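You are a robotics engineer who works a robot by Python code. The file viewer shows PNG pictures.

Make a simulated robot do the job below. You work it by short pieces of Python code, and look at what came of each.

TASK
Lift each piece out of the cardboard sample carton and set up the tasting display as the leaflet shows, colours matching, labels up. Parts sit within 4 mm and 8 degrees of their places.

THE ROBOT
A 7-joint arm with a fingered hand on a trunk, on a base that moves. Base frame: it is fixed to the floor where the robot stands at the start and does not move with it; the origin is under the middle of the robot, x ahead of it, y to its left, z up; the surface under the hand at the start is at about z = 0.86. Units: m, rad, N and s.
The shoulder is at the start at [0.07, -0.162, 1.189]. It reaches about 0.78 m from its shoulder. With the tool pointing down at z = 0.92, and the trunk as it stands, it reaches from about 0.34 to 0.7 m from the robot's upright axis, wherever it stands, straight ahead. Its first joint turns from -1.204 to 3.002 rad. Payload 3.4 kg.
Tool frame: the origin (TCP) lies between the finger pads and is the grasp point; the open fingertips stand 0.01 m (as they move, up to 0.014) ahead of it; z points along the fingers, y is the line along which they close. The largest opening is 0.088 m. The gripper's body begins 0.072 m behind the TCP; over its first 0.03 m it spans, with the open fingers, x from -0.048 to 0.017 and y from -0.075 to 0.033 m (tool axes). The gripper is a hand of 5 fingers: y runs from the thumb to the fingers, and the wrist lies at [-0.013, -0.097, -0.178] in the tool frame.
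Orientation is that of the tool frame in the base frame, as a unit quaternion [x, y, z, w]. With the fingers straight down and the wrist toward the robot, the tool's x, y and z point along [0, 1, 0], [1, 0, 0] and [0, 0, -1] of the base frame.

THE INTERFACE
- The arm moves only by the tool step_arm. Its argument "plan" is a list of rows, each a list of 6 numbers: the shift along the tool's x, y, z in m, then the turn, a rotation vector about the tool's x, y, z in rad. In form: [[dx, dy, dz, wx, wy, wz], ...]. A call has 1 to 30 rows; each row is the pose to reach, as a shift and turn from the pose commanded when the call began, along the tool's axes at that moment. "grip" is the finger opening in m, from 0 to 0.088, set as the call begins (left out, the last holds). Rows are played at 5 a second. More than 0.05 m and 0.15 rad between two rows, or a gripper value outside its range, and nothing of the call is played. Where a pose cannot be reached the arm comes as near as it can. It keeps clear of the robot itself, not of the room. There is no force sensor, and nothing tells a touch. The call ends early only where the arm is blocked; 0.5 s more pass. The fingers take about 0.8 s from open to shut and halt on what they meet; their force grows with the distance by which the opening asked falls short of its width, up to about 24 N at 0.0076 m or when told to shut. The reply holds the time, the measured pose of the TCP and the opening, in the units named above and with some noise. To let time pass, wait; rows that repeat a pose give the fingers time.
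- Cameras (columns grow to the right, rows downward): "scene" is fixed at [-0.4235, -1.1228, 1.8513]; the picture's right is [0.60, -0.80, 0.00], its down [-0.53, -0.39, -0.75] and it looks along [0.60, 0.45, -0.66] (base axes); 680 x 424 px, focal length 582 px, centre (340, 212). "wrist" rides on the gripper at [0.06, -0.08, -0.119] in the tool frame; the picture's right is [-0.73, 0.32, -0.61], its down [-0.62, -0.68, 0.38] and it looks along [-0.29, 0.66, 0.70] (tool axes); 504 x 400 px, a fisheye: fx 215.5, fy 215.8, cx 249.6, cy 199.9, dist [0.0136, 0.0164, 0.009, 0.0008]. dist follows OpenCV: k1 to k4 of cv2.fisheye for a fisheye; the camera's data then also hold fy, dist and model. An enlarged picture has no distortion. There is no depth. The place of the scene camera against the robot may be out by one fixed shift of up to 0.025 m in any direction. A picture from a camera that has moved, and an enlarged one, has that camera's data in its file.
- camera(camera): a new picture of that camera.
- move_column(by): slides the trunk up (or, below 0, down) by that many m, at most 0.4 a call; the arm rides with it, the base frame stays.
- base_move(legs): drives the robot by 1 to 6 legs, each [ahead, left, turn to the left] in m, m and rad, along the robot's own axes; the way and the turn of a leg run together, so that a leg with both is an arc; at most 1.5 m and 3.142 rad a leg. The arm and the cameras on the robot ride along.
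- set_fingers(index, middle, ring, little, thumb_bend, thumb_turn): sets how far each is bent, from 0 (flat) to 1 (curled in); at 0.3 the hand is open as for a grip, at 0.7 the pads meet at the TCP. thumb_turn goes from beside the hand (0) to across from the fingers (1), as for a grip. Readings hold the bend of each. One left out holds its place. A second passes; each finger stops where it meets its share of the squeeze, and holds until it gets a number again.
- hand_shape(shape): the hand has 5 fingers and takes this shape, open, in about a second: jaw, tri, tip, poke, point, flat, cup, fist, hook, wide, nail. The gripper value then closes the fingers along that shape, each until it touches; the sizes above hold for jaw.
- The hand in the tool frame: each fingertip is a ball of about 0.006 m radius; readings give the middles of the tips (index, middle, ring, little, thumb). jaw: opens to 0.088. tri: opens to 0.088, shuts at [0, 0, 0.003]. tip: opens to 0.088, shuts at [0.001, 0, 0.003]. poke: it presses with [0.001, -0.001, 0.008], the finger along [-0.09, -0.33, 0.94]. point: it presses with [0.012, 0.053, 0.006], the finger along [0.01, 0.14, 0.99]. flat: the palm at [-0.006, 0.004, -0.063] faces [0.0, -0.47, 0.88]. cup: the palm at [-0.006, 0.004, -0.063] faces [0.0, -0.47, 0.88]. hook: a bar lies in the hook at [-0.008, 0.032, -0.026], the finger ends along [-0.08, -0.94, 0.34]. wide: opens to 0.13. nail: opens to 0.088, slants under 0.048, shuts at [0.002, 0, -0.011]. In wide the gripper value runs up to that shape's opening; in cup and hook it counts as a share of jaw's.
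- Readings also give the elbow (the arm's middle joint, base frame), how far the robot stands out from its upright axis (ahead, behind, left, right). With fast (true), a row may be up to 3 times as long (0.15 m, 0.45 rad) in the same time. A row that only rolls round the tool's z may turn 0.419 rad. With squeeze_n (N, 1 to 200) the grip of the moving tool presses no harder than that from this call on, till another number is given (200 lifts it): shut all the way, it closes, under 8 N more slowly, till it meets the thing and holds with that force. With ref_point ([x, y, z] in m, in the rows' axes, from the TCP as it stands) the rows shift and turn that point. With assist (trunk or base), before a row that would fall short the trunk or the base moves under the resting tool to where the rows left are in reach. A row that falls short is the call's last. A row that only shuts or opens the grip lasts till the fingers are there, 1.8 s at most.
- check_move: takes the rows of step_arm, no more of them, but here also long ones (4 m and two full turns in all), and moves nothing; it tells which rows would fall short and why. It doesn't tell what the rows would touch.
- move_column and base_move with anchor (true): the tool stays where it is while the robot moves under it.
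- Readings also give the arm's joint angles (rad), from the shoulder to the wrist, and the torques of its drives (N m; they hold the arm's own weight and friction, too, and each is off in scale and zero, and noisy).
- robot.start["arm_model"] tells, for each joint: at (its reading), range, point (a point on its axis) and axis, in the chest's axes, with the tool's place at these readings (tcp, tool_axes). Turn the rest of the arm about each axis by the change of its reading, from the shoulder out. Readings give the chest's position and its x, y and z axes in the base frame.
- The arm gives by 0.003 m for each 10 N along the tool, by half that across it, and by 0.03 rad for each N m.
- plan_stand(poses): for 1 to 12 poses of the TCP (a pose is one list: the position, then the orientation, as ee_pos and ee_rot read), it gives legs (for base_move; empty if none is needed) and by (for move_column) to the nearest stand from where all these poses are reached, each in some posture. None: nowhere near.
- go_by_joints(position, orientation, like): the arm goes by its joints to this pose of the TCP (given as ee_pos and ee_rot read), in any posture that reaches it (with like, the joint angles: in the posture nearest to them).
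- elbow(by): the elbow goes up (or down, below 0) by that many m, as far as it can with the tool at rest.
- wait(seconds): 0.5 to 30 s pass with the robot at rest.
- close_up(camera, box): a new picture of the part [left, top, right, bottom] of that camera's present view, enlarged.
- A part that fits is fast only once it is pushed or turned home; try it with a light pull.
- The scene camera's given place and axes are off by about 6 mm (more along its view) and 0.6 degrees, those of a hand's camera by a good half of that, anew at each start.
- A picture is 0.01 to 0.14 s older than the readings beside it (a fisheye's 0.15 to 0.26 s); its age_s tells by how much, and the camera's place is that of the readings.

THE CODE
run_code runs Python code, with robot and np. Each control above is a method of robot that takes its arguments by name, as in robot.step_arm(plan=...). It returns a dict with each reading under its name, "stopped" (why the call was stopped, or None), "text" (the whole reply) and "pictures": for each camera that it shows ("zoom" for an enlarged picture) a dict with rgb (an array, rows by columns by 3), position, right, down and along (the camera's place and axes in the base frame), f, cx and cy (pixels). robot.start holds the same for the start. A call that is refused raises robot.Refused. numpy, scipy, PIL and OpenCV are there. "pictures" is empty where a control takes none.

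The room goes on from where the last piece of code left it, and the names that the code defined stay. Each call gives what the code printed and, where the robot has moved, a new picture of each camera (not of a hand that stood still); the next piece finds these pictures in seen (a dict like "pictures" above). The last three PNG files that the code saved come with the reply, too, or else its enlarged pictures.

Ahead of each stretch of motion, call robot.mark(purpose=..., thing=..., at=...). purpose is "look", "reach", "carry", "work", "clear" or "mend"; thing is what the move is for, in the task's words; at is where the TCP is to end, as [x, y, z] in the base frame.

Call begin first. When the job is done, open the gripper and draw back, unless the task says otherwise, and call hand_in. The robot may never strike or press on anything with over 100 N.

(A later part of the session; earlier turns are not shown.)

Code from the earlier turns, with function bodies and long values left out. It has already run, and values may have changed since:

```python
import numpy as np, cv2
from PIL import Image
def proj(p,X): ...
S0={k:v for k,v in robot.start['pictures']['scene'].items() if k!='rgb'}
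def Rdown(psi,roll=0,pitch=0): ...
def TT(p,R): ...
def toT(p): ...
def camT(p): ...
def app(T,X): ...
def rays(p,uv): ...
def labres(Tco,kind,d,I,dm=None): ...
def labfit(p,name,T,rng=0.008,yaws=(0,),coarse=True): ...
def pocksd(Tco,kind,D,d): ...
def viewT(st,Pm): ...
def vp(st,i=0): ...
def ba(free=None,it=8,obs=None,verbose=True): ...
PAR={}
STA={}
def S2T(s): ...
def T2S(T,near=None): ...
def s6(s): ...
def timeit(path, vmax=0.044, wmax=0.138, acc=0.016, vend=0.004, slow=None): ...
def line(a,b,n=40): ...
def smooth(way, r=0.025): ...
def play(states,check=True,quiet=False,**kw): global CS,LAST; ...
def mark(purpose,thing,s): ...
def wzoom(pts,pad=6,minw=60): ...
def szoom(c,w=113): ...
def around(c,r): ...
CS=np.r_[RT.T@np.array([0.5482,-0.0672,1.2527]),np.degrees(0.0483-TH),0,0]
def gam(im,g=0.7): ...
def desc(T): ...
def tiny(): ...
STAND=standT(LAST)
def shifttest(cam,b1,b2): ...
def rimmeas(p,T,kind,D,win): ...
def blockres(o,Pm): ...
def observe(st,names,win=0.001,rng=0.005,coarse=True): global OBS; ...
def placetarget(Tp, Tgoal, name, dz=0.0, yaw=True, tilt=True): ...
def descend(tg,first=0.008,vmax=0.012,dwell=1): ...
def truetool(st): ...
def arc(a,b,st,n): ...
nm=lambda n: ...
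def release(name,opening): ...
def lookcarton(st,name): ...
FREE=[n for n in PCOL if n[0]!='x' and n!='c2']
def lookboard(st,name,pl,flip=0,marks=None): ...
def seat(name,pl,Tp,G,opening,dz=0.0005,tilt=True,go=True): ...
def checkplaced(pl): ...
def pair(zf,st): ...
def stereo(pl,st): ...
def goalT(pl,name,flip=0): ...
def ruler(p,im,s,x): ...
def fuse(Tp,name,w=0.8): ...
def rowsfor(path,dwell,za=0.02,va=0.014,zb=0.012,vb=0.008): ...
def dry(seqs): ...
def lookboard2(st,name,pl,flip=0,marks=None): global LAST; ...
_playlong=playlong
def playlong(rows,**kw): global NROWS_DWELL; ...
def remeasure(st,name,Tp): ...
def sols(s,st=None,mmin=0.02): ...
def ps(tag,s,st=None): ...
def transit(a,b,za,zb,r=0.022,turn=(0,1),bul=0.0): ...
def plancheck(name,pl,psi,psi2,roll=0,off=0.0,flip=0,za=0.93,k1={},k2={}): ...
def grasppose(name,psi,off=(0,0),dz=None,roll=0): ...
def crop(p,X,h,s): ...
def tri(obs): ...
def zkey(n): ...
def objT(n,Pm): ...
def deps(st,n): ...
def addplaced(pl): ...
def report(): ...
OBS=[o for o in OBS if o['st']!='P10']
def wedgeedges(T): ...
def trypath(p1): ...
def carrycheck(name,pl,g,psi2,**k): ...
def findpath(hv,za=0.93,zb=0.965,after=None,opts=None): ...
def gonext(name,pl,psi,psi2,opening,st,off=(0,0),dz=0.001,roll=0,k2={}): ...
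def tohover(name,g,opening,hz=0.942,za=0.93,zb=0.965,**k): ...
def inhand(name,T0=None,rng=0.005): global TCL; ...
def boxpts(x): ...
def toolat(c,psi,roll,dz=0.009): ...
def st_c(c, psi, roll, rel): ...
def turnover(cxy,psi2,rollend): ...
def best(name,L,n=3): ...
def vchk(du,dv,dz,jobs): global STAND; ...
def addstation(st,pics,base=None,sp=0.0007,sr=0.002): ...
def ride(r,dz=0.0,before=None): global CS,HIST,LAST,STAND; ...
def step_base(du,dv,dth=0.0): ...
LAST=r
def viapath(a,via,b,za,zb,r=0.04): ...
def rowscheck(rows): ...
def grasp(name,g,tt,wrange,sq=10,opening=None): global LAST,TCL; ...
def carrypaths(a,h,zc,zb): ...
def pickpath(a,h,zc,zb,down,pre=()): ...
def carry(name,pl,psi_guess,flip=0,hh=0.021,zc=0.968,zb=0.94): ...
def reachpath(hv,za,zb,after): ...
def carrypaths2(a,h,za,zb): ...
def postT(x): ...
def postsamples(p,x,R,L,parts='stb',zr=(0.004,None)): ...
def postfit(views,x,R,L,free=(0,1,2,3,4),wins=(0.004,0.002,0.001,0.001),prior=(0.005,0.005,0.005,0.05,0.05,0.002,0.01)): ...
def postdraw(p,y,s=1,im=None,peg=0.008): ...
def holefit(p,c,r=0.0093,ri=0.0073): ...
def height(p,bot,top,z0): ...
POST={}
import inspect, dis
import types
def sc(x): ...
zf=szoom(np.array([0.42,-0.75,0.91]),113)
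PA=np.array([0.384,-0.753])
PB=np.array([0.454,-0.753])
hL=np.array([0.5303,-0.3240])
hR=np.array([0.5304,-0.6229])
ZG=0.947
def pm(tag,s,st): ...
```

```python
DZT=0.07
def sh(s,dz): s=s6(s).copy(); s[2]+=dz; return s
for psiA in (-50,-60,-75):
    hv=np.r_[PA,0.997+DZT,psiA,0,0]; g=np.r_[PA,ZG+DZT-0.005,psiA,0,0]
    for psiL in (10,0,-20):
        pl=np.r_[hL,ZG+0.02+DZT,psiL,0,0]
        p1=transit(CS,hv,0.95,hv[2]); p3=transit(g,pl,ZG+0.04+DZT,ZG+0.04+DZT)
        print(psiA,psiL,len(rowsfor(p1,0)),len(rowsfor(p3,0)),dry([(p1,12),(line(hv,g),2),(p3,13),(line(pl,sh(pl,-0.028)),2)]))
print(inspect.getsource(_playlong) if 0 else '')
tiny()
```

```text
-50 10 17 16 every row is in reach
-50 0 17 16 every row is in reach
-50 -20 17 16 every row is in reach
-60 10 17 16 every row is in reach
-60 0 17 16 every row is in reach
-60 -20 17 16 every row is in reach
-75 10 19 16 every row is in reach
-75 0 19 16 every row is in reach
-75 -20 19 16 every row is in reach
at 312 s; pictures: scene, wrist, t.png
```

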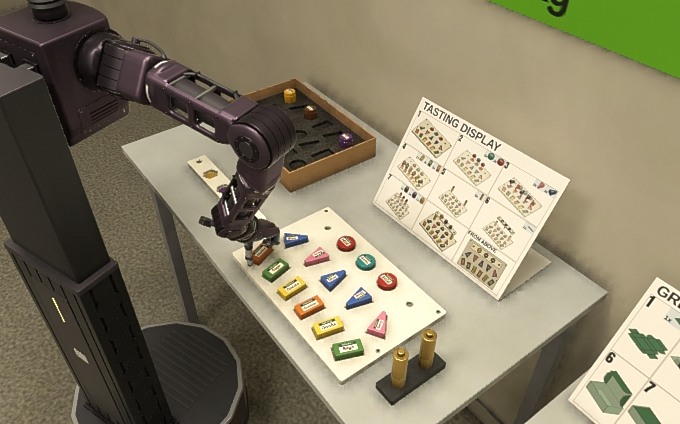

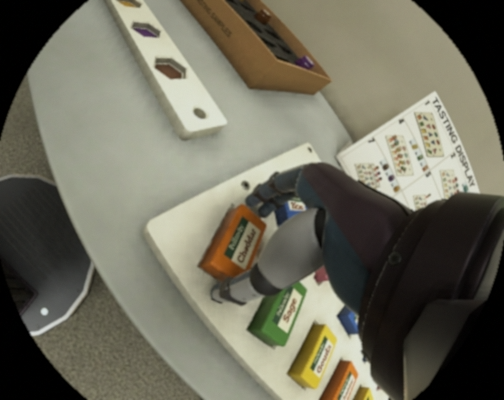

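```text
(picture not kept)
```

```python
psiA=-58
hv=np.r_[PA,0.999+DZT,psiA,0,0]; g=np.r_[PA,ZG,psiA,0,0]
p1=transit(CS,hv,0.94,hv[2]); rows=rowsfor(p1,0)
print(len(rows),rowscheck(rows))
mark('reach','the first post',g)
r=playlong(rows); print(r['joint angles'],r['chest position'])
dz=-DZT
ride(robot.move_column(by=dz),dz=dz)
print(CS,LAST['joint angles'])
checkplaced('b1')
```

```text
17 every row is in reach
t 316.3 rows 17 stopped None cmd [  0.384  -0.753   1.069 -58.      0.      0.   ] err mm/deg [ 1.2 -1.4  0.4  0.2 -0.1  0.2] w 0.0698 chest z 1.3396
[0.658, 1.913, -1.986, 0.991, -0.007, 0.262, 2.705] [0.0617, -0.0647, 1.3396]
t 317.8 None stand [ 0.076 -0.044 19.431  1.269] err [-0.5 -0.8  1.5  0.2 -0.1  0.1] w 0.0698
[  0.384  -0.753   0.999 -58.      0.     -0.   ] [0.639, 1.911, -1.983, 0.991, 0.035, 0.26, 2.674]
Traceback (most recent call last):
  File "code125", line 11, in <module>
    checkplaced('b1')
    ~~~~~~~~~~~^^^^^^
TypeError: 'list' object is not callable
at 318 s; pictures: scene, wrist, 1145_zoom.png
```

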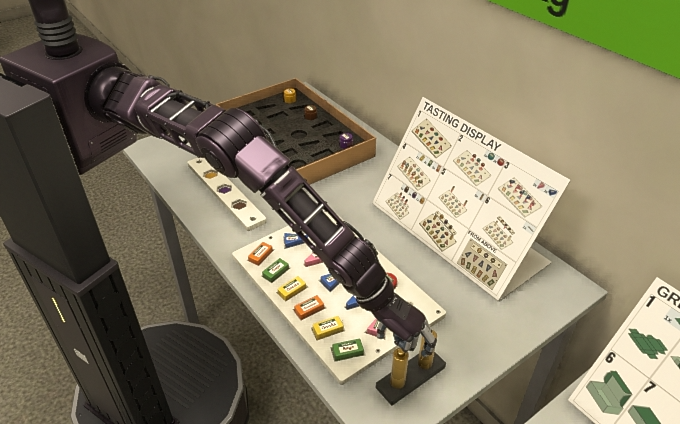

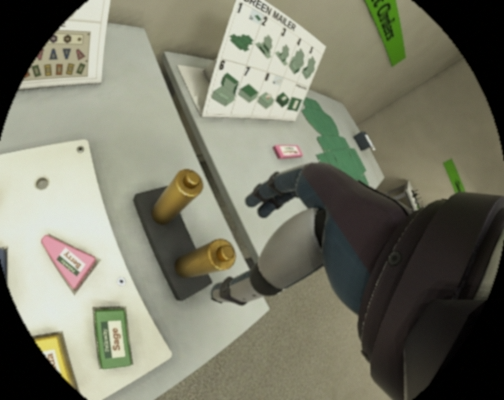

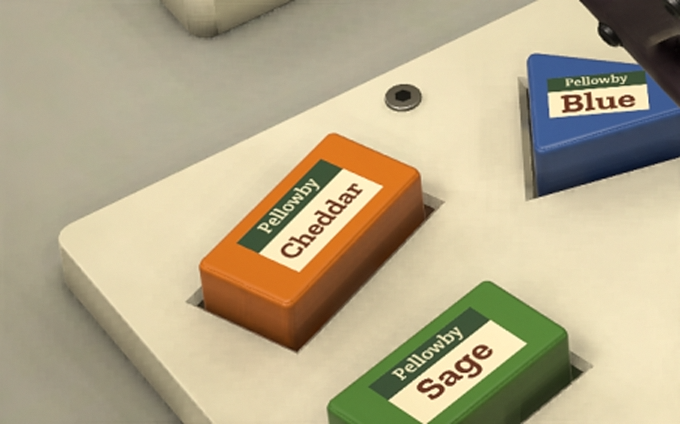

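```python
def _gl(c):
    s={i.argval for i in dis.get_instructions(c) if i.opname=='LOAD_GLOBAL'}
    for x in c.co_consts:
        if isinstance(x,types.CodeType): s|=_gl(x)
    return s
_mine=('types','k_','f_','a_','allnames','hit','n_','PA','PB','hL','hR','ZG','tag','P_','psi','pm','st','zt','DZT','sh','psiA','psiL','pl','p1','p3','rows','dz','hv','g','r','zf','names','src')
for _k,_f in list(globals().items()):
    if isinstance(_f,types.FunctionType) and _f.__globals__ is globals():
        _h=[x for x in _mine if x in _gl(_f.__code__)]
        if _h: print(_k,_h)
def _show(fn,word,back=3,fw=22):
    ins=list(dis.get_instructions(fn))
    for i,x in enumerate(ins):
        if x.argval==word: print('--',' '.join('%s(%s)'%(y.opname.replace('LOAD_','L_'),y.argrepr) for y in ins[max(0,i-back):i+fw]))
_show(holefit,'hit',3,30); _show(labfit,'hit',3,40)
tiny()
```

```text
labres ['hit']
pocksd ['hit']
vchk ['g']
holefit ['hit']
height ['k_']
allnames ['types', 'allnames']
_gl ['types']
-- COMPARE_OP(>) BINARY_OP(&=) STORE_FAST(ok) L_GLOBAL(hit + NULL) L_GLOBAL(camT + NULL) L_FAST(p) CALL() L_GLOBAL(rays + NULL) L_FAST_L_FAST(p, uv) L_FAST(ok) BINARY_SUBSCR() CALL() L_FAST(c) L_CONST(2) BINARY_SUBSCR() L_CONST(0.002) BINARY_OP(-) CALL() STORE_DEREF(h) L_GLOBAL(least_squares + NULL) L_FAST(h) L_FAST(ri) BUILD_TUPLE() L_CONST(<code object <lambda> at 0x7fcc5f94b1b0, file "<string>", line 44>) MAKE_FUNCTION() SET_FUNCTION_ATTRIBUTE(closure) L_FAST(y) L_CONST('soft_l1') L_CONST(0.001) L_CONST(('loss', 'x_scale')) CALL_KW() L_ATTR(x) STORE_FAST(y)
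at 318 s; pictures: t.png
```

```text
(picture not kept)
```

```python
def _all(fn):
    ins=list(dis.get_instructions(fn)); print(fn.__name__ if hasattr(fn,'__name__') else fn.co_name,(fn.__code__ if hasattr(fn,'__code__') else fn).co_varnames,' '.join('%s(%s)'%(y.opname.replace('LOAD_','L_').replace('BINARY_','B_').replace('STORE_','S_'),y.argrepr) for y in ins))
_all(labres); _all(pocksd); _all(rays); _all(camT)
for c_ in holefit.__code__.co_consts:
    if isinstance(c_,types.CodeType): _all(c_)
tiny()
```

```text
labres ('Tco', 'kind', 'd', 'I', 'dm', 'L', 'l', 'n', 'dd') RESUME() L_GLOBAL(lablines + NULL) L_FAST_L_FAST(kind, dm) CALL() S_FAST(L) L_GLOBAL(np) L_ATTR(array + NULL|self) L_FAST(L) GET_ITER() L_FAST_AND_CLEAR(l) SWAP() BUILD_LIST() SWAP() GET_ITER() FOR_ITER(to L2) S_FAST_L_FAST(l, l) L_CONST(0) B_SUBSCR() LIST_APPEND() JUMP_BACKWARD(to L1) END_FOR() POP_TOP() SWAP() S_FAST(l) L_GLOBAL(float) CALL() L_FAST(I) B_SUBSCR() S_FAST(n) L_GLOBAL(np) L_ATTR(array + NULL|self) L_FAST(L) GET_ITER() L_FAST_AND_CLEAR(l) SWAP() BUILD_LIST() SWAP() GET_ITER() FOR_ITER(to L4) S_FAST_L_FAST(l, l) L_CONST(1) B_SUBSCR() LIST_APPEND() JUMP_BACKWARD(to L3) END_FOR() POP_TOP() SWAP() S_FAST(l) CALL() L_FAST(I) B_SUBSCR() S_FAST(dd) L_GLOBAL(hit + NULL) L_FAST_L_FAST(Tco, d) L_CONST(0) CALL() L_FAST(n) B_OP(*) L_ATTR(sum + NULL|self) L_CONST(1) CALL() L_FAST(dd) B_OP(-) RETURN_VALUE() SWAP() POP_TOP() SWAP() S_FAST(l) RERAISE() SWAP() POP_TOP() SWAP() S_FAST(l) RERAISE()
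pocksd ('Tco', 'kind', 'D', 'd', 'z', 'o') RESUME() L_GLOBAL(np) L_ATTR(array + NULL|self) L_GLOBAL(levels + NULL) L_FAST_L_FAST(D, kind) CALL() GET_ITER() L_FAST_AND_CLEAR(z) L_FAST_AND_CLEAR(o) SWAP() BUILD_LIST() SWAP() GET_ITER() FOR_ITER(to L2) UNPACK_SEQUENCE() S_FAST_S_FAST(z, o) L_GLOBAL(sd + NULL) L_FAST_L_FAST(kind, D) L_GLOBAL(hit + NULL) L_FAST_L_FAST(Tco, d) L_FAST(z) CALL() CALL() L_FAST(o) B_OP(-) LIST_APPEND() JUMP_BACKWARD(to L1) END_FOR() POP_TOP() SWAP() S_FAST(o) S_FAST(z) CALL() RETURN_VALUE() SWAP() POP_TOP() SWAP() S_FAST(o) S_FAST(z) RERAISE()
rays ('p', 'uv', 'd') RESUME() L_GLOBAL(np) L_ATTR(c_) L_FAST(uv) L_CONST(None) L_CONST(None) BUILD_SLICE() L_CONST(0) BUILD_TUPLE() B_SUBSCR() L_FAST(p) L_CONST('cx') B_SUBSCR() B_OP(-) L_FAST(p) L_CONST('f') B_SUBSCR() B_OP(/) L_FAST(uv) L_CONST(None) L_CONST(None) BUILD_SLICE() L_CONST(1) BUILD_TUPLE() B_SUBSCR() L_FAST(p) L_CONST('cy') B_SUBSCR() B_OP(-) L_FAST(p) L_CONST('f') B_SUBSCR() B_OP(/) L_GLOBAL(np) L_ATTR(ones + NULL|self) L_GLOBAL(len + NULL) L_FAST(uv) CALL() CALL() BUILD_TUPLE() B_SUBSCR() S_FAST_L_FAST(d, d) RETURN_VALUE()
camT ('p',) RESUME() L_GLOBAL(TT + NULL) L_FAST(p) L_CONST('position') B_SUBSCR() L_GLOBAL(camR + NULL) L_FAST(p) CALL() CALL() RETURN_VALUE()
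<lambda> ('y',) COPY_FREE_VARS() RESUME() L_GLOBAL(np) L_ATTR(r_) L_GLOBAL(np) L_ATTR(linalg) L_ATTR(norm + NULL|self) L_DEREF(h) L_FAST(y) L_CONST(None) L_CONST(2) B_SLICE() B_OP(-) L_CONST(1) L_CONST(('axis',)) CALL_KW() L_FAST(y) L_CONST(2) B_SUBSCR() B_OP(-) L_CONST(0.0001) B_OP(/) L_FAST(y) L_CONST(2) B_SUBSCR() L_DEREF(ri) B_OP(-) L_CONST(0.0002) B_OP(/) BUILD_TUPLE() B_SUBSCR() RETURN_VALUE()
at 318 s; pictures: t.png
```

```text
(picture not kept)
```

```python
def hit(T,d,z):
    D=d@T[:3,:3].T; o=T[:3,3]; t=(z-o[2])/D[:,2]; return o[:2]+D[:,:2]*t[:,None]
checkplaced('b1'); addplaced('b1'); print(FREE)
def lookfree(st,extra=(),n=4):
    p0=toT(robot.camera(camera='wrist')['pictures']['wrist']); pics=[]; used=[]
    cand=[]
    for nme in FREE:
        c=objT(nme,PAR)[:3,3]; uv=proj(p0,c); d=np.linalg.norm(c-p0['position'])
        if 40<uv[0]<460 and 25<uv[1]<375 and np.hypot(uv[0]-250,uv[1]-200)<235: cand.append((d,nme,uv))
    cand.sort(key=lambda x:x[0]); print([(c[1],np.round(c[2]).tolist()) for c in cand])
    return p0,cand
p0,cand=lookfree('P1')
tiny()
```

```text
placed chedF b1 off mm [-0.7 -0.5] deg -0.1 score 0.85
['garlic@', 'mildR@', 'mildL@', 'blueF@', 'blueR@', 'blueL@', 'berryL@', 'berryR@', 'sageM@', 'goudaB@', 'chedM@', 'goudaF@', 'sageF@', 'chedF@']
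[('sageM@', [107.0, 338.0]), ('berryL@', [66.0, 259.0])]
at 318 s; pictures: t.png
```

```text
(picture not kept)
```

```python
def _short(fn):
    ins=list(dis.get_instructions(fn)); out=[]
    for y in ins:
        o=y.opname
        if o in('RESUME','SWAP','POP_TOP','END_FOR','GET_ITER','PUSH_NULL','RERAISE','NOP','TO_BOOL'): continue
        a=y.argrepr.replace(' + NULL|self','').replace(' + NULL','')
        out.append(a if o.startswith('LOAD') else ('='+a if o.startswith('STORE_F') else {'CALL':'()%d'%(y.arg or 0),'BINARY_SUBSCR':'[]','BINARY_OP':a}.get(o,o.lower()+(':'+a if a else ''))))
    print(fn.__name__ if hasattr(fn,'__name__') else fn.co_name,' '.join(out))
_short(lookboard); _short(lookcarton); _short(postfit); _short(postT); _short(postdraw)
tiny()
```

```text
:to L6 np hypot c 0 [] 250 - c 1 [] 200 - ()2 205 compare_op:bool(<) pop_jump_if_true:to L14 jump_backward:to L6 c 0 [] 250 compare_op:bool(>) pop_jump_if_false:to L17 165 c 1 [] copy compare_op:bool(<) pop_jump_if_false:to L16 295 compare_op:bool(<) pop_jump_if_false:to L15 jump_backward:to L6 jump_forward:to L17 pics append wzoom around objT n PAR ()2 None 3 build_slice 3 build_tuple [] 0.028 ()2 0 ('pad',) call_kw ()1 jump_backward:to L6 addstation st, pics 0.0015 ('sp',) call_kw (0.004, 0.002, 0.001, 0.001) for_iter:to L23 =win observe st, marks win ()3 ba 'st_' st + build_list 3 OBS o build_list for_iter:to L22 =o, o 'st' [] st compare_op:bool(==) pop_jump_if_true:to L21 jump_backward:to L20 o list_append jump_backward:to L20 =o False ('free', 'it', 'obs', 'verbose') call_kw jump_backward:to L19 ba 2 False ('it', 'verbose') call_kw OBS o build_list for_iter:to L26 =o, o 'st' [] st compare_op:bool(==) pop_jump_if_true:to L25 jump_backward:to L24 o list_append jump_backward:to L24 =o =o T2S truetool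 st ()1 CS 3 [] ()2 =tt print st len o ()1 'blocks, med %.2f' 1000 np median np concatenate o a build_list for_iter:to L28 =a abs blockres a PAR ()2 ()1 a 'sig' [] * list_append jump_backward:to L27 =a ()1 ()1 * % 'true-cmd' np round np r_ tt CS - None 3 binary_slice 1000 * tt CS - 3 None binary_slice build_tuple [] 1 ()2 'he' np round PAR 'he' [] 1000 * 1 ()2 ()7 vp st ()1 =p labfit6 p build_list name camT p ()1 TCL @ 0.005 (-3, 0, 3) ('yaws',) call_kw =f print 'wrist' desc f 'T' [] ()1 f 'n' [] '%.2f %.2f' f 'med' [] f 'score' [] build_tuple % 'in hand' np round np linalg inv truetool st ()1 ()1 f 'T' [] @ None 3 build_slice 3 build_tuple [] 1000 * 1 ()2 ()6 szoom f 'T' [] None 3 build_slice 3 build_tuple [] build_list (0, 0, 0.01) list_extend - 75 ()2 =zf labfit zf, name f 'T' [] 0.003 ()4 =fs fs pop_jump_if_false:to L29 print 'scene' desc fs 'T' [] ()1 '%.2f %.2f' fs 'score' [] fs 'frac' [] build_tuple % ()3 goalT pl, name flip ()3 =G print 'goal ' desc G ()1 ()2 Image fromarray gam np hstack labdraw zf, name f 'T' [] ()3 None None build_slice 60 620 build_slice build_tuple [] labdraw p, name f 'T' [] ()3 40 464 binary_slice build_list ()1 0.8 ()2 ()1 save 'a.png' ()1 f 'T' [] G build_tuple return_value =n =o =o =a
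lookcarton make_cell:w toT robot camera 'wrist' ('camera',) call_kw 'pictures' [] 'wrist' [] ()1 store_deref:w objT name PAR ()2 =T wzoom around T None 3 build_slice 3 build_tuple [] 0.035 ()2 ()1 build_list =pics sorted INC n build_list for_iter:to L3 =n, n name compare_op:bool(!=) pop_jump_if_true:to L2 jump_backward:to L1 n list_append jump_backward:to L1 =n w build_tuple <code object <lambda> at 0x7fcc5f8087b0, file "<string>", line 43> make_function set_function_attribute:closure ('key',) call_kw =others others for_iter:to L13 =n proj w objT n PAR ()2 None 3 build_slice 3 build_tuple [] ()2 =c 45 c 0 [] copy compare_op:bool(<) pop_jump_if_false:to L6 255 compare_op:bool(<) pop_jump_if_true:to L5 jump_backward:to L4 jump_forward:to L7 jump_backward:to L4 45 c 1 [] copy compare_op:bool(<) pop_jump_if_false:to L9 360 compare_op:bool(<) pop_jump_if_true:to L8 jump_backward:to L4 jump_forward:to L10 jump_backward:to L4 len pics ()1 7 compare_op:bool(<) pop_jump_if_true:to L11 jump_backward:to L4 np hypot c 0 [] 250 - c 1 [] 200 - ()2 200 compare_op:bool(<) pop_jump_if_true:to L12 jump_backward:to L4 pics append wzoom around objT n PAR ()2 None 3 build_slice 3 build_tuple [] 0.025 ()2 0 ('pad',) call_kw ()1 jump_backward:to L4 addstation st, pics 0.0013 ('sp',) call_kw range 2 ()1 for_iter:to L18 =_ observe st INC 0.006 ('rng',) call_kw ba 'st_' st + build_list 3 OBS o build_list for_iter:to L17 =o, o 'st' [] st compare_op:bool(==) pop_jump_if_true:to L16 jump_backward:to L15 o list_append jump_backward:to L15 =o False ('free', 'it', 'obs', 'verbose') call_kw jump_backward:to L14 ba 3 False ('it', 'verbose') call_kw OBS o build_list for_iter:to L21 =o, o 'st' [] st compare_op:bool(==) pop_jump_if_true:to L20 jump_backward:to L19 o list_append jump_backward:to L19 =o =o T2S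 truetool st ()1 CS 3 [] ()2 =tt print st len o ()1 'blocks, med %.2f' 1000 np median np concatenate o a build_list for_iter:to L23 =a abs blockres a PAR ()2 ()1 a 'sig' [] * list_append jump_backward:to L22 =a ()1 ()1 * % 'true-cmd' np round np r_ tt CS - None 3 binary_slice 1000 * tt CS - 3 None binary_slice build_tuple [] 1 ()2 'he' np round PAR 'he' [] 1000 * 1 ()2 ()7 tt return_value =n =o =o =a
postfit make_cell:Ms np r_ x, R L build_tuple [] astype float ()1 =y, y copy ()0 =y0 list free ()1 =free np array prior ()1 free [] =pri wins extended_arg for_iter:to L8 =win build_list store_deref:Ms views extended_arg for_iter:to L3 unpack_sequence =p, parts postsamples p, y None 5 binary_slice y 5 [] y 6 [] parts ()5 unpack_sequence =X, N edges p, X N, win GOLD ()5 unpack_sequence =uv =ok =st ok st 7 compare_op:> &= =ok np clip proj p, X N, win 0.001 + * - ()2 -5 32000 ()3 astype np float32 ()1 =ui cv2 remap p 'rgb' [] ui None None None build_slice 0 build_tuple [] ui None None None build_slice 1 build_tuple [] cv2 INTER_LINEAR ()4 0 [] astype float ()1 =ci ok ci None None build_slice 2 build_tuple [] 0.62 ci None None build_slice 0 build_tuple [] * compare_op:< ci None None build_slice 1 build_tuple [] 0.55 ci None None build_slice 0 build_tuple [] * compare_op:> & &= =ok np cross N, X p 'position' [] - ()2 =tg tg np linalg norm tg 1 ('axis',) call_kw None None build_slice None build_tuple [] /= =tg postT y ()1 None 3 build_slice 2 build_tuple [] =ax np abs np einsum 'ij,ij->i' N, X p 'position' [] - ()3 ()1 0.02 np linalg norm X, p 'position' [] - 1 ('axis',) call_kw * compare_op:< =side np where side None None build_slice None build_tuple [] ax np cross ax N ()2 ()3 =tv proj p, X tv 0.0001 * + ()2 proj p, X ()2 - =t2 t2 np linalg norm t2 1 ('axis',) call_kw None None build_slice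 None build_tuple [] /= =t2 Ms append p, parts uv ok np c_ t2 None None build_slice 1 build_tuple [] unary_negative t2 None None build_slice 0 build_tuple [] build_tuple [] np median X, p 'position' [] - p 'along' [] @ ()1 p 'f' [] / build_tuple ()1 extended_arg jump_backward:to L2 Ms build_tuple <code object <lambda> at 0x7fcc5f818ce0, file "<string>", line 26> make_function set_function_attribute:closure =f range 5 ()1 extended_arg for_iter:to L7 =it f y ()1 =r np array free j build_list for_iter:to L6 =j f y 1e-06 np eye 7 ()1 j [] * + ()1 r - 1e-06 / list_append jump_backward:to L5 =j ()1 T =J 1 1 r max 1 1.5 np median abs r ()1 ()1 * ()2 / 2 ** + / =w J T J w None None build_slice None build_tuple [] * @ np diag 1 pri 2 ** / ()1 + =Hs y, free copy copy [] np linalg solve Hs J T w r * @ y, y0 - free [] pri 2 ** / + ()2 -= store_subscr extended_arg jump_backward:to L4 extended_arg jump_backward:to L1 dict y Ms m build_list for_iter:to L10 =m int m 3 [] sum ()0 ()1 list_append jump_backward:to L9 =m float np median abs f y ()1 ()1 ()1 0.25 * ()1 np sqrt np diag np linalg inv Hs ()1 ()1 ()1 ('y', 'n', 'med', 'sd') call_kw return_value =j =m
postT TT x None 3 binary_slice Rot from_rotvec x 4 [] unary_negative x 3 [] 0 build_list ()1 as_matrix ()0 ()2 return_value
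postdraw im pop_jump_if_not_none:to L1 up p 'rgb' [] s ()2 jump_forward:to L2 im =im postsamples p, y None 5 binary_slice y 5 [] y 6 [] ()4 unpack_sequence =X, _ postT y ()1 =T np linspace 0 2 np pi * 16 ()3 =a np concatenate peg, y 6 [] unary_negative peg - build_tuple z build_list for_iter:to L4 =z app T np c_ 0.006 np cos a ()1 * 0.006 np sin a ()1 * 0 a * z + build_tuple [] ()2 list_append jump_backward:to L3 =z ()1 =Pg X None None 2 build_slice [] (0, 255, 255) build_tuple Pg (255, 0, 0) build_tuple build_tuple for_iter:to L9 unpack_sequence =pts, col proj p, pts ()2 0.5 + s * 0.5 - for_iter:to L8 =uv abs uv ()1 max ()0 5000 compare_op:bool(<) pop_jump_if_true:to L7 jump_backward:to L6 cv2 circle im tuple np round uv 16 * ()1 astype int ()1 ()1 16 col -1 cv2 LINE_AA 4 ()7 jump_backward:to L6 jump_backward:to L5 im return_value =z
at 318 s; pictures: t.png
```

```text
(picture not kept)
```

```python
def locate(st,first=(),marks=None,nmax=6,sp=0.0015,rmax=225):
    w=toT(robot.camera(camera='wrist')['pictures']['wrist']); pics=[wzoom(x) for x in first]
    marks=list(FREE) if marks is None else marks; k0=len(pics); used=[]
    for nme in sorted(marks,key=lambda n:np.linalg.norm(objT(n,PAR)[:3,3]-w['position'])):
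        c=proj(w,objT(nme,PAR)[:3,3])
        if 40<c[0]<460 and 25<c[1]<375 and np.hypot(c[0]-250,c[1]-200)<rmax and not(c[0]>250 and c[1]>160) and len(pics)<k0+nmax:
            pics.append(wzoom(around(objT(nme,PAR)[:3,3],0.028),pad=0)); used.append(nme)
    addstation(st,pics,sp=sp)
    for win in (0.004,0.002,0.001,0.001):
        observe(st,marks,win); ba(free=['st_'+st],it=3,obs=[o for o in OBS if o['st']==st],verbose=False)
    ba(it=2,verbose=False); o=[o for o in OBS if o['st']==st]; tt=T2S(truetool(st),CS[3])
    med=1000*np.median(np.concatenate([abs(blockres(a,PAR))*a['sig'] for a in o])) if o else -1
    print(st,used,len(o),'blocks, med %.2f'%med,'true-cmd',np.round(np.r_[(tt-CS)[:3]*1000,(tt-CS)[3:]],1)); return tt
def postpts(c,top=0.962,L=0.09): return np.vstack([around(np.r_[c[:2],top+0.008],0.018),around(np.r_[c[:2],top-L],0.018)])
tt=locate('P1',[postpts(PA),postpts(PB)])
zs=szoom(np.array([0.42,-0.75,0.915]),113)
FIT={}
for i,(k2,P2) in enumerate((('A',PA),('B',PB))):
    f2=postfit([(vp('P1',i),'stb'),(zs,'stb')],np.r_[P2,0.962,0,0],0.01375,0.09,free=(0,1,2,3,4,5,6)); FIT[k2]=f2['y']
    print(k2,np.round(f2['y'],4),f2['n'],round(f2['med'],2),np.round(f2['sd']*1000,2))
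im1=postdraw(zs,FIT['A']); im1=postdraw(zs,FIT['B'],im=im1)
Image.fromarray(gam(im1)).save('a.png'); Image.fromarray(gam(np.hstack([postdraw(vp('P1',0),FIT['A']),postdraw(vp('P1',1),FIT['B'])]))).save('b.png')
```

```text
P1 ['sageM@', 'berryL@'] 2 blocks, med 0.02 true-cmd [ 2.7  0.8  1.1  0.3 -0.1  0.1]
A [ 0.3842 -0.7523  0.9616  0.0027  0.0008  0.0137  0.0901] [80, 98] 0.09 [0.06 0.06 0.11 1.09 1.05 0.03 0.19]
B [ 0.454  -0.7525  0.9616  0.0034 -0.0005  0.0138  0.09  ] [90, 78] 0.06 [0.06 0.08 0.13 1.17 1.28 0.03 0.21]
at 318 s; pictures: a.png, b.png
```

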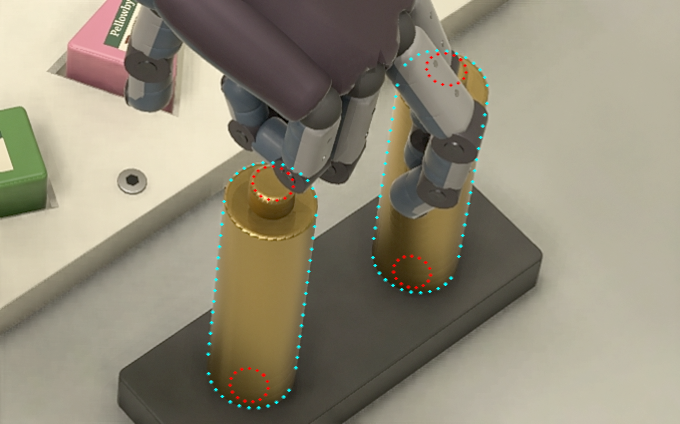

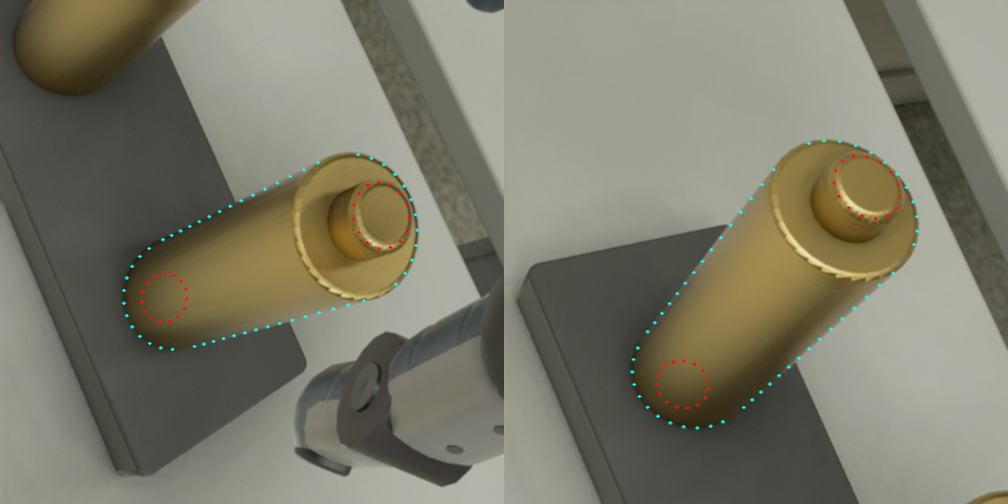

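```python
def postgrasp(y,tt,depth=0.013,sq=10,opening=0.05):
    global LAST,PCL
    R_=Rdown(np.radians(CS[3])); tg=np.r_[y[:2]+0.001*R_[:2,0]-0.0005*R_[:2,1],y[2]-depth,CS[3],0,0]
    tg[:3]-=(tt-CS)[:3]; tg[4:]=CS[4:]
    rows_=descend(tg,first=0.012,vmax=0.016,dwell=0); print(rowscheck(rows_))
    play(rows_,grip=opening); r_=play([CS],grip=0.0,squeeze_n=sq,quiet=True)
    if r_['gripper_width']>0.029: r_=LAST=robot.wait(seconds=0.5)
    print('grip',r_['gripper_width'],[r_['fingertips'][i] for i in(0,1,4)])
postgrasp(FIT['A'],tt)
def postlook(st,y0,parts='sb',sparts='stb'):
    global PCL
    tt=locate(st,[postpts(y0,y0[2])]); zs=szoom(y0[:3]-[0,0,0.045],95)
    f=postfit([(vp(st,0),parts),(zs,sparts)],y0[:5],0.01375,0.090); y=f['y']
    Tt=truetool(st); PCL=np.linalg.inv(Tt)@postT(y); bot=app(postT(y),np.array([0,0,-0.09]))
    print('post',np.round(y[:5],4),f['n'],round(f['med'],2),np.round(f['sd']*1000,2),'bottom',np.round(bot,4),'in hand',np.round(PCL[:3,3]*1000,1),np.round(PCL[:2,2]*57.3,1))
    Image.fromarray(gam(np.hstack([postdraw(zs,y)[:,90:590],postdraw(vp(st,0),y)[40:464]]))).save('a.png'); return tt,y
tt,yA=postlook('P2',FIT['A'],'stb')
```

```text
every row is in reach
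t 319.8 rows 5 stopped None cmd [  0.382   -0.7522   0.9475 -58.       0.       0.    ] err mm/deg [-1.5 -0.6  0.2  0.2 -0.1  0.1] w 0.0501 chest z 1.2689
grip 0.0202 [[0.0075, 0.0153, 0.003], [-0.008, 0.0148, 0.0032], [0.001, -0.0188, 0.0018]]
P2 ['sageM@', 'berryL@'] 16 blocks, med 2.19 true-cmd [169.8 298.3 -34.2  77.5   2.7   2.1]
numpy/_core/fromnumeric.py:3860: RuntimeWarning: Mean of empty slice.
  return _methods._mean(a, axis=axis, dtype=dtype,
numpy/_core/_methods.py:144: RuntimeWarning: invalid value encountered in scalar divide
  ret = ret.dtype.type(ret / rcount)
post [ 0.3842 -0.7523  0.9616  0.0027  0.0008] [0, 0] nan [ 5.  5.  5. 50. 50.] bottom [ 0.3839 -0.7524  0.8716] in hand [-223.5 -259.1  -49.5] [ 2.7 -1.9]
at 322 s; pictures: scene, wrist, a.png
```

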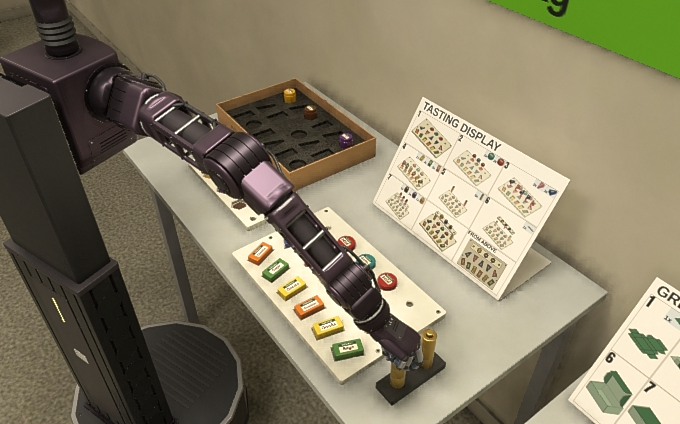

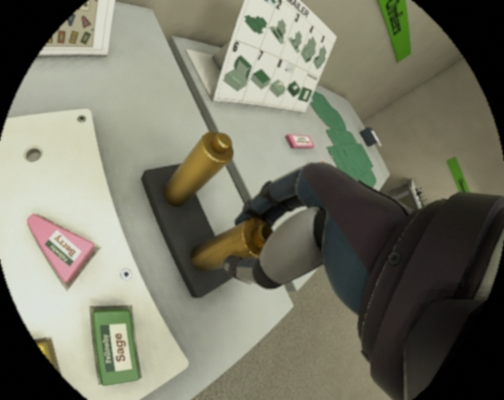

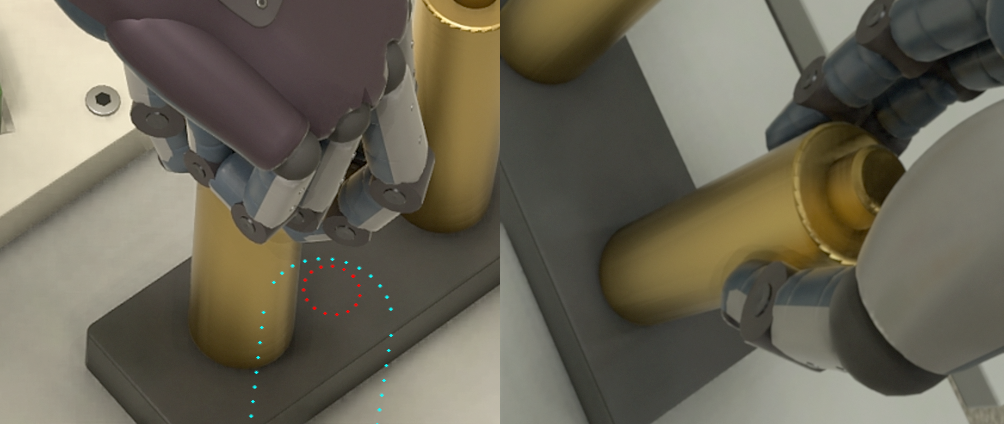

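```python
print(sorted(STA.keys()))
print([(o['st'],o.get('obj',o.get('name')))  for o in OBS if o['st'] in('P1','P2')])
OBS[:]=[o for o in OBS if o['st']!='P2']
PAR['st_P2']=np.zeros(6)
ba(it=10,verbose=False); ba(it=4,verbose=True)
print('he',np.round(PAR['he']*1000,1)); print('c2',desc(objT('c2',PAR))); print('shelf',PAR['shelf']); print(np.round(viewT('S0',PAR)[:3,3],4))
for n_ in ('honey','chutney','fig'): print(n_,desc(objT(n_,PAR)))
tiny()
```

```text
['G1', 'H10', 'H11', 'H12', 'H13', 'H14', 'H15', 'H2', 'H3', 'H4', 'H5', 'H6', 'H7', 'H8', 'H9', 'M1', 'M2', 'P1', 'P10', 'P10b', 'P11', 'P12', 'P13', 'P14', 'P17', 'P18', 'P19', 'P2', 'P3', 'P4', 'P5', 'P6', 'P7', 'P8', 'P9', 'S0', 'S_b1', 'S_b2', 'S_b3', 'S_b4', 'S_b5', 'S_b6', 'S_c1', 'S_c2', 'S_c3', 'S_w1', 'S_w2', 'S_w3', 'S_w4', 'S_w5', 'W0', 'W1', 'W2']
[('P2', None), ('P2', None), ('P2', None), ('P2', None), ('P2', None), ('P2', None), ('P2', None), ('P2', None), ('P2', None), ('P2', None), ('P2', None), ('P2', None), ('P2', None), ('P2', None), ('P2', None), ('P2', None), ('P1', None), ('P1', None)]
S0 50 med 0.06 mm [0.]
W0 26 med 0.19 mm [ 0.6 -0.4  0.4  0.2  1.5  0.5]
W1 31 med 0.12 mm [-0.4 -0.1 -1.6 -0.7 -1.1  0.2]
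W2 19 med 0.07 mm [ 1.3 -1.4 -1.   0.2  0.3  1.6]
G1 3 med 0.10 mm [-0.1 -0.7  1.  -1.   0.1  0.5]
H2 11 med 0.05 mm [-0.5 -1.5 -0.5  1.  -0.6 -1.6]
P3 8 med 0.05 mm [ 1.1  2.1  0.2  0.1 -0.6 -1.2]
H3 3 med 0.03 mm [ 0.9  1.4  0.6  0.2 -0.5 -0. ]
P4 4 med 0.05 mm [-0.4  0.   0.5  3.4  0.6  1.1]
H4 2 med 0.03 mm [ 1.1  0.   0.7 -0.4 -0.6  0.7]
P5 6 med 0.02 mm [-1.1  0.5  0.6  0.1 -1.4  0.4]
H5 5 med 0.03 mm [-0.3  0.2 -0.4 -1.1 -0.1  0.5]
P6 18 med 0.04 mm [-1.  -0.  -0.2  0.2 -0.6  0.3]
H6 3 med 0.02 mm [ 0.4  0.  -0.   0.2 -0.3  0. ]
P7 5 med 0.03 mm [-0.1  0.2  1.7 -0.7  0.1 -0.6]
H7 2 med 0.01 mm [-0.5 -0.5  0.1 -0.7  0.3  0.6]
P8 8 med 0.03 mm [ 1.2  2.4 -0.3 -0.   0.6  0.6]
H8 3 med 0.02 mm [-0.3 -0.5 -0.5 -0.6  0.2  1.1]
P9 12 med 0.03 mm [-1.1 -0.4 -0.8  1.2 -0.2 -0.5]
H9 8 med 0.03 mm [-0.1 -1.2 -1.   0.2 -0.3 -0.2]
S_c2 1 med 0.05 mm [0.]
S_c3 1 med 0.06 mm [0.]
S_c1 1 med 0.06 mm [0.]
S_w1 1 med 0.08 mm [0.]
S_w3 1 med 0.03 mm [0.]
S_w4 1 med 0.05 mm [0.]
S_w5 1 med 0.05 mm [0.]
P10b 8 med 0.03 mm [-1.1 -0.3  1.2  0.9  0.4 -0.6]
H10 4 med 0.03 mm [-0.3  1.1 -1.1  1.2  0.   0.1]
S_w2 1 med 0.04 mm [0.]
P11 9 med 0.03 mm [0.6 1.4 0.4 0.7 1.1 0.4]
H11 3 med 0.01 mm [-0.2  1.   0.3  0.9  0.1 -0.7]
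S_b6 1 med 0.03 mm [0.]
P12 8 med 0.03 mm [-0.8  0.4  0.2  0.8  0.8 -1.6]
H12 3 med 0.03 mm [-0.3 -0.7  0.2 -0.2 -0.8  0.3]
S_b5 1 med 0.03 mm [0.]
P13 11 med 0.03 mm [-0.  -0.7  0.6  1.1  0.1  0.1]
P14 8 med 0.02 mm [ 1.8 -0.3  0.7  0.3  1.5 -0.8]
H13 1 med 0.02 mm [-1.6 -0.2  0.5  0.1  0.6 -0.1]
S_b4 1 med 0.04 mm [0.]
M1 11 med 0.08 mm [-0.7 -0.2  0.   0.2 -1.  -1.7]
M2 5 med 0.07 mm [ 1.3  0.3 -0.7 -0.1 -0.7  2.1]
P17 12 med 0.02 mm [ 0.5  1.1  0.6 -0.8  1.4 -0.6]
H14 3 med 0.01 mm [-0.5 -0.5 -0.5  0.8 -0.3 -1.1]
S_b3 1 med 0.03 mm [0.]
P18 9 med 0.03 mm [-1.5 -0.6  0.2 -0.7 -0.9  0.8]
H15 2 med 0.02 mm [ 0.1 -0.3 -0.5 -0.5 -0.3 -1.1]
S_b2 1 med 0.04 mm [0.]
P19 5 med 0.04 mm [ 0.4 -0.6 -0.1 -0.3  0.2  0.3]
S_b1 1 med 0.03 mm [0.]
P1 2 med 0.02 mm [ 1.5  1.1  0.1  0.5 -0.8  0.5]
he [-2.2 -1.7 -2.2 -3.1 -1.8 -4.4]
c2 pos [ 530.4 -473.3  871.9] yaw 0.0 tilt(u,v) [0. 0.]
shelf [ 0.4012257  -0.03516568  0.87180263 -0.00191399]
[-0.0732 -1.1827  1.8363]
honey pos [776.6 222.1 918.4] yaw -1.4 tilt(u,v) [0. 0.]
chutney pos [771.8  99.4 918.4] yaw -1.5 tilt(u,v) [0. 0.]
fig pos [765.9 -87.1 918.4] yaw -1.5 tilt(u,v) [0. 0.]
at 322 s; pictures: t.png
```

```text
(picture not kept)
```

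```python
tt,yA=postlook('Q2',FIT['A'],'stb')
print(LAST['gripper_width'],LAST['joint angles'])
```

```text
Q2 ['sageM@', 'berryL@'] 2 blocks, med 0.02 true-cmd [0.9 1.1 0.2 0.3 0.  0.2]
post [ 0.3829 -0.7497  0.9616 -0.0028  0.0212] [64, 56] 0.07 [0.08 0.17 0.1  1.34 2.33] bottom [ 0.3832 -0.7516  0.8716] in hand [  0.7  -1.3 -13.8] [ 0.5 -1.3]
0.0202 [0.969, 1.812, -2.314, 0.902, 0.152, 0.218, 2.541]
at 322 s; pictures: a.png
```

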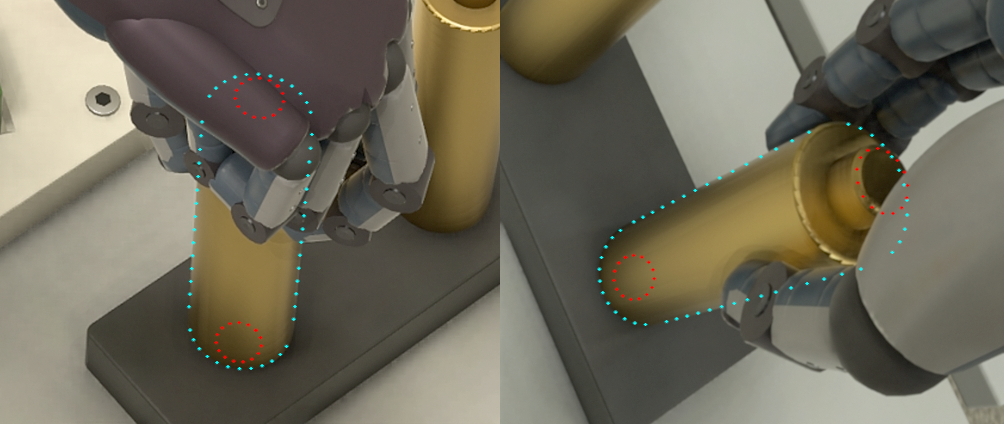

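```python
def postcarry(hole,psi,gap=0.013,zc=0.992,go=True):
    # tool state that puts the post upright with its peg end `gap` over the board
    Tt=S2T(np.r_[hole,0.96,psi,CS[4],CS[5]]); bot=app(Tt@PCL,np.array([0,0,-0.09])); h=np.r_[hole,0.96,psi,CS[4],CS[5]]
    h[:3]+=np.r_[hole,0.8718+0.009+gap]-bot
    k,p_=pickpath(CS,h,zc,zc,0.009+gap+0.006); rows_=rowsfor(p_,2,za=0.016,va=0.008); print(k,len(rows_),np.round(h,4))
    if not go: return rows_
    e=h.copy(); e[2]-=0.009+gap; mark('carry','the post',e)
    r_=playlong(rows_); print(r_['joint angles'],r_['gripper_width'])
postcarry(hL,-5)
y0=np.r_[app(S2T(CS)@PCL,np.zeros(3)),0,0]
tt,y1=postlook('Q3',y0,'stb')
```

```text
{} 19 [ 0.5295 -0.3238  0.97   -5.      0.      0.    ]
t 326.7 rows 19 stopped None cmd [ 0.5295 -0.3238  0.97   -5.      0.      0.    ] err mm/deg [ 1.8  0.6  1.4  0.   0.  -0. ] w 0.0192 chest z 1.2708
[-0.248, 2.0, -0.691, 2.222, 0.112, -0.616, 2.143] 0.0192
Q3 ['blueF@', 'berryR@', 'mildL@'] 4 blocks, med 0.03 true-cmd [2.4 0.9 1.7 0.2 0.  0. ]
post [ 0.531  -0.3226  0.9848 -0.0187  0.0065] [75, 80] 0.11 [0.07 0.08 0.08 1.14 1.26] bottom [ 0.5327 -0.3232  0.8948] in hand [  0.2  -0.9 -13.1] [ 0.3 -1.1]
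at 327 s; pictures: scene, wrist, a.png
```

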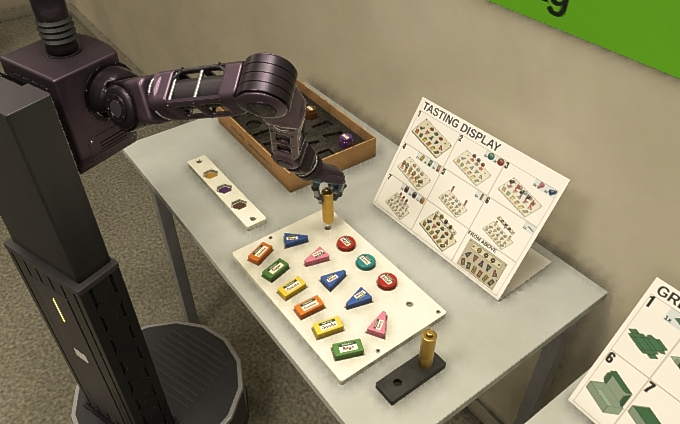

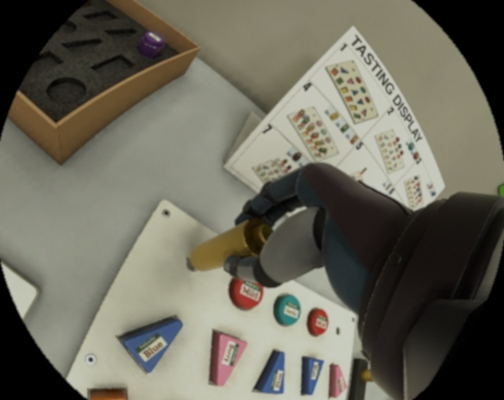

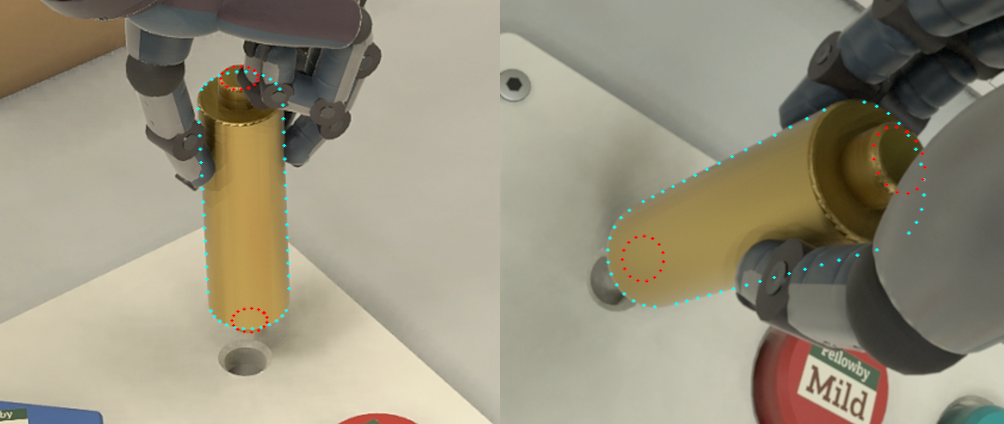

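```python
zs=szoom(np.r_[hL,0.885],60); hf=holefit(zs,np.r_[hL,0.8718]); print(hf)
def postseat(y,hole,press=0.0006):
    Tp=postT(y)@TT([0,0,-0.09],np.eye(3)); Tg=TT(np.r_[hole,0.8718-press],np.eye(3))
    tg=T2S(Tg@np.linalg.inv(Tp)@S2T(CS),CS[3]); print('shift',np.round(np.r_[(tg-CS)[:3]*1000,(tg-CS)[3:]],1))
    a=CS.copy(); m=tg.copy(); m[2]=a[2]-0.007
    rows_=timeit(smooth([a,m,tg],0.003),vmax=0.006,acc=0.003,vend=0.0015); rows_=np.vstack([rows_,rows_[-1:]])
    print(len(rows_),rowscheck(rows_)); return play(rows_)
if np.linalg.norm(hf[0][:2]-hL)<0.001:
    r=postseat(y1,hL)
    tt,y2=postlook('Q4',np.r_[hL,0.9618,0,0],'stb')
```

```text
(array([ 0.53008765, -0.32416086,  0.8718    ]), np.float64(0.007344736283417201), 35)
shift [ -1.   -1.3 -23.6   0.    0.3   1.1]
6 every row is in reach
t 328.0 rows 6 stopped None cmd [ 0.5285 -0.3251  0.9464 -4.9974  0.2752  1.101 ] err mm/deg [ 1.5 -0.1 -0.2  0.  -0.1  0. ] w 0.0191 chest z 1.2709
Q4 ['blueF@', 'berryR@'] 2 blocks, med 0.02 true-cmd [ 1.3 -0.3  3.   0.1 -0.2  0.1]
post [ 0.5287 -0.3254  0.962  -0.0127 -0.0128] [75, 81] 0.11 [0.09 0.08 0.08 1.35 1.28] bottom [ 0.5298 -0.3242  0.872 ] in hand [ -0.   -1.4 -12.5] [-0.7 -1.8]
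at 328 s; pictures: scene, wrist, a.png
```

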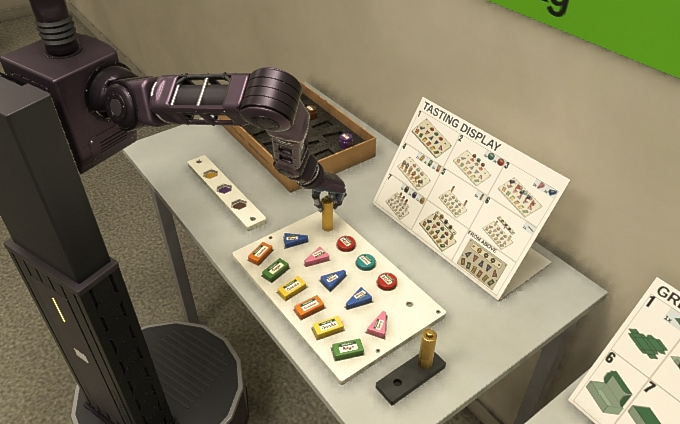

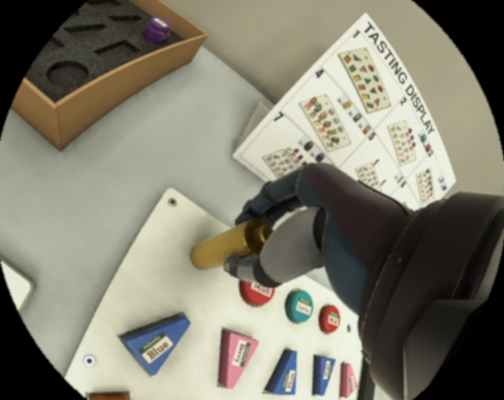

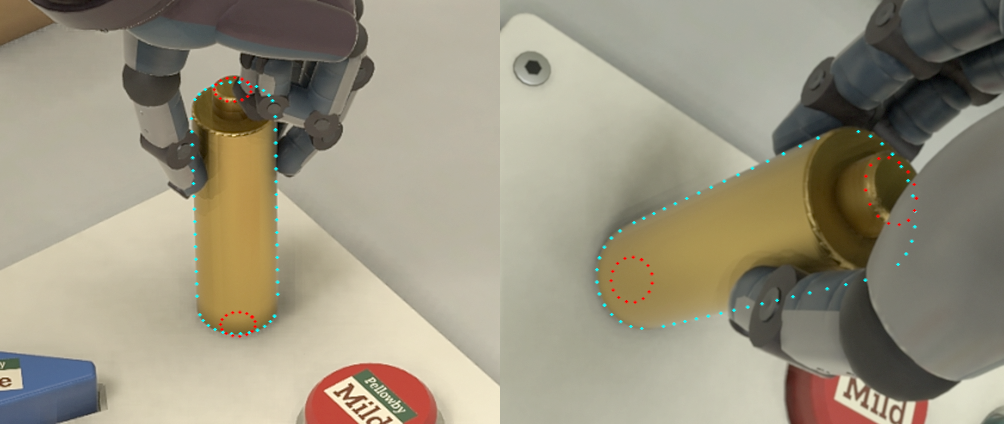

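```python
psiB=-68
hv=np.r_[FIT['B'][:2]-[0.001,0.001],0.999,psiB,0,0]; g=hv.copy(); g[2]=ZG
plR=np.r_[hR,0.97,-35,0,0]
after=[(line(hv,sh(g,-0.004)),2),(transit(g,plR,0.992,0.992),8),(line(plR,sh(plR,-0.028)),2)]
k,rows=reachpath(hv,1.008,1.008,after); print(k,len(rows))
P3_=np.array(rows); print(np.round(P3_[:8,:4],3))
mark('clear','the post',sh(CS,0.05))
play([CS],grip=0.056)
mark('reach','the second post',g)
r=playlong(rows); print(r['joint angles'])
tt=locate('Q5',[postpts(FIT['B'])]); zs=szoom(np.array([0.43,-0.75,0.915]),113)
f2=postfit([(vp('Q5',0),'stb'),(zs,'stb')],FIT['B'][:5],0.01375,0.09); print(np.round(f2['y'],4),f2['n'],round(f2['med'],2))
Image.fromarray(gam(np.hstack([postdraw(zs,f2['y']),postdraw(vp('Q5',0),f2['y'])[40:464]]))).save('a.png')
```

```text
{} 18
[[  0.529  -0.325   0.957  -4.997]
 [  0.529  -0.325   0.971  -4.997]
 [  0.528  -0.327   0.997  -5.275]
 [  0.526  -0.362   1.008 -10.306]
 [  0.523  -0.405   1.008 -16.373]
 [  0.518  -0.448   1.008 -22.439]
 [  0.513  -0.49    1.008 -28.516]
 [  0.506  -0.533   1.008 -34.617]]
t 329.5 rows 1 stopped None cmd [ 0.5285 -0.3251  0.9464 -4.9974  0.2752  1.101 ] err mm/deg [-0.1 -0.1  0.8  0.  -0.2  0.1] w 0.0576 chest z 1.2708
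t 334.0 rows 18 stopped None cmd [  0.453   -0.7535   0.999  -68.       0.       0.    ] err mm/deg [ 0.7 -0.3  0.6  0.1  0.1 -0. ] w 0.0576 chest z 1.2675
[-0.609, 1.826, -1.185, 0.834, 0.496, 0.33, 2.852]
Q5 ['berryL@'] 1 blocks, med 0.02 true-cmd [ 2.3  0.8  1.6  0.2  0.  -0.1]
[ 0.4538 -0.7525  0.9619  0.0019  0.0003  0.0138  0.09  ] [90, 100] 0.13
at 334 s; pictures: scene, wrist, a.png
```

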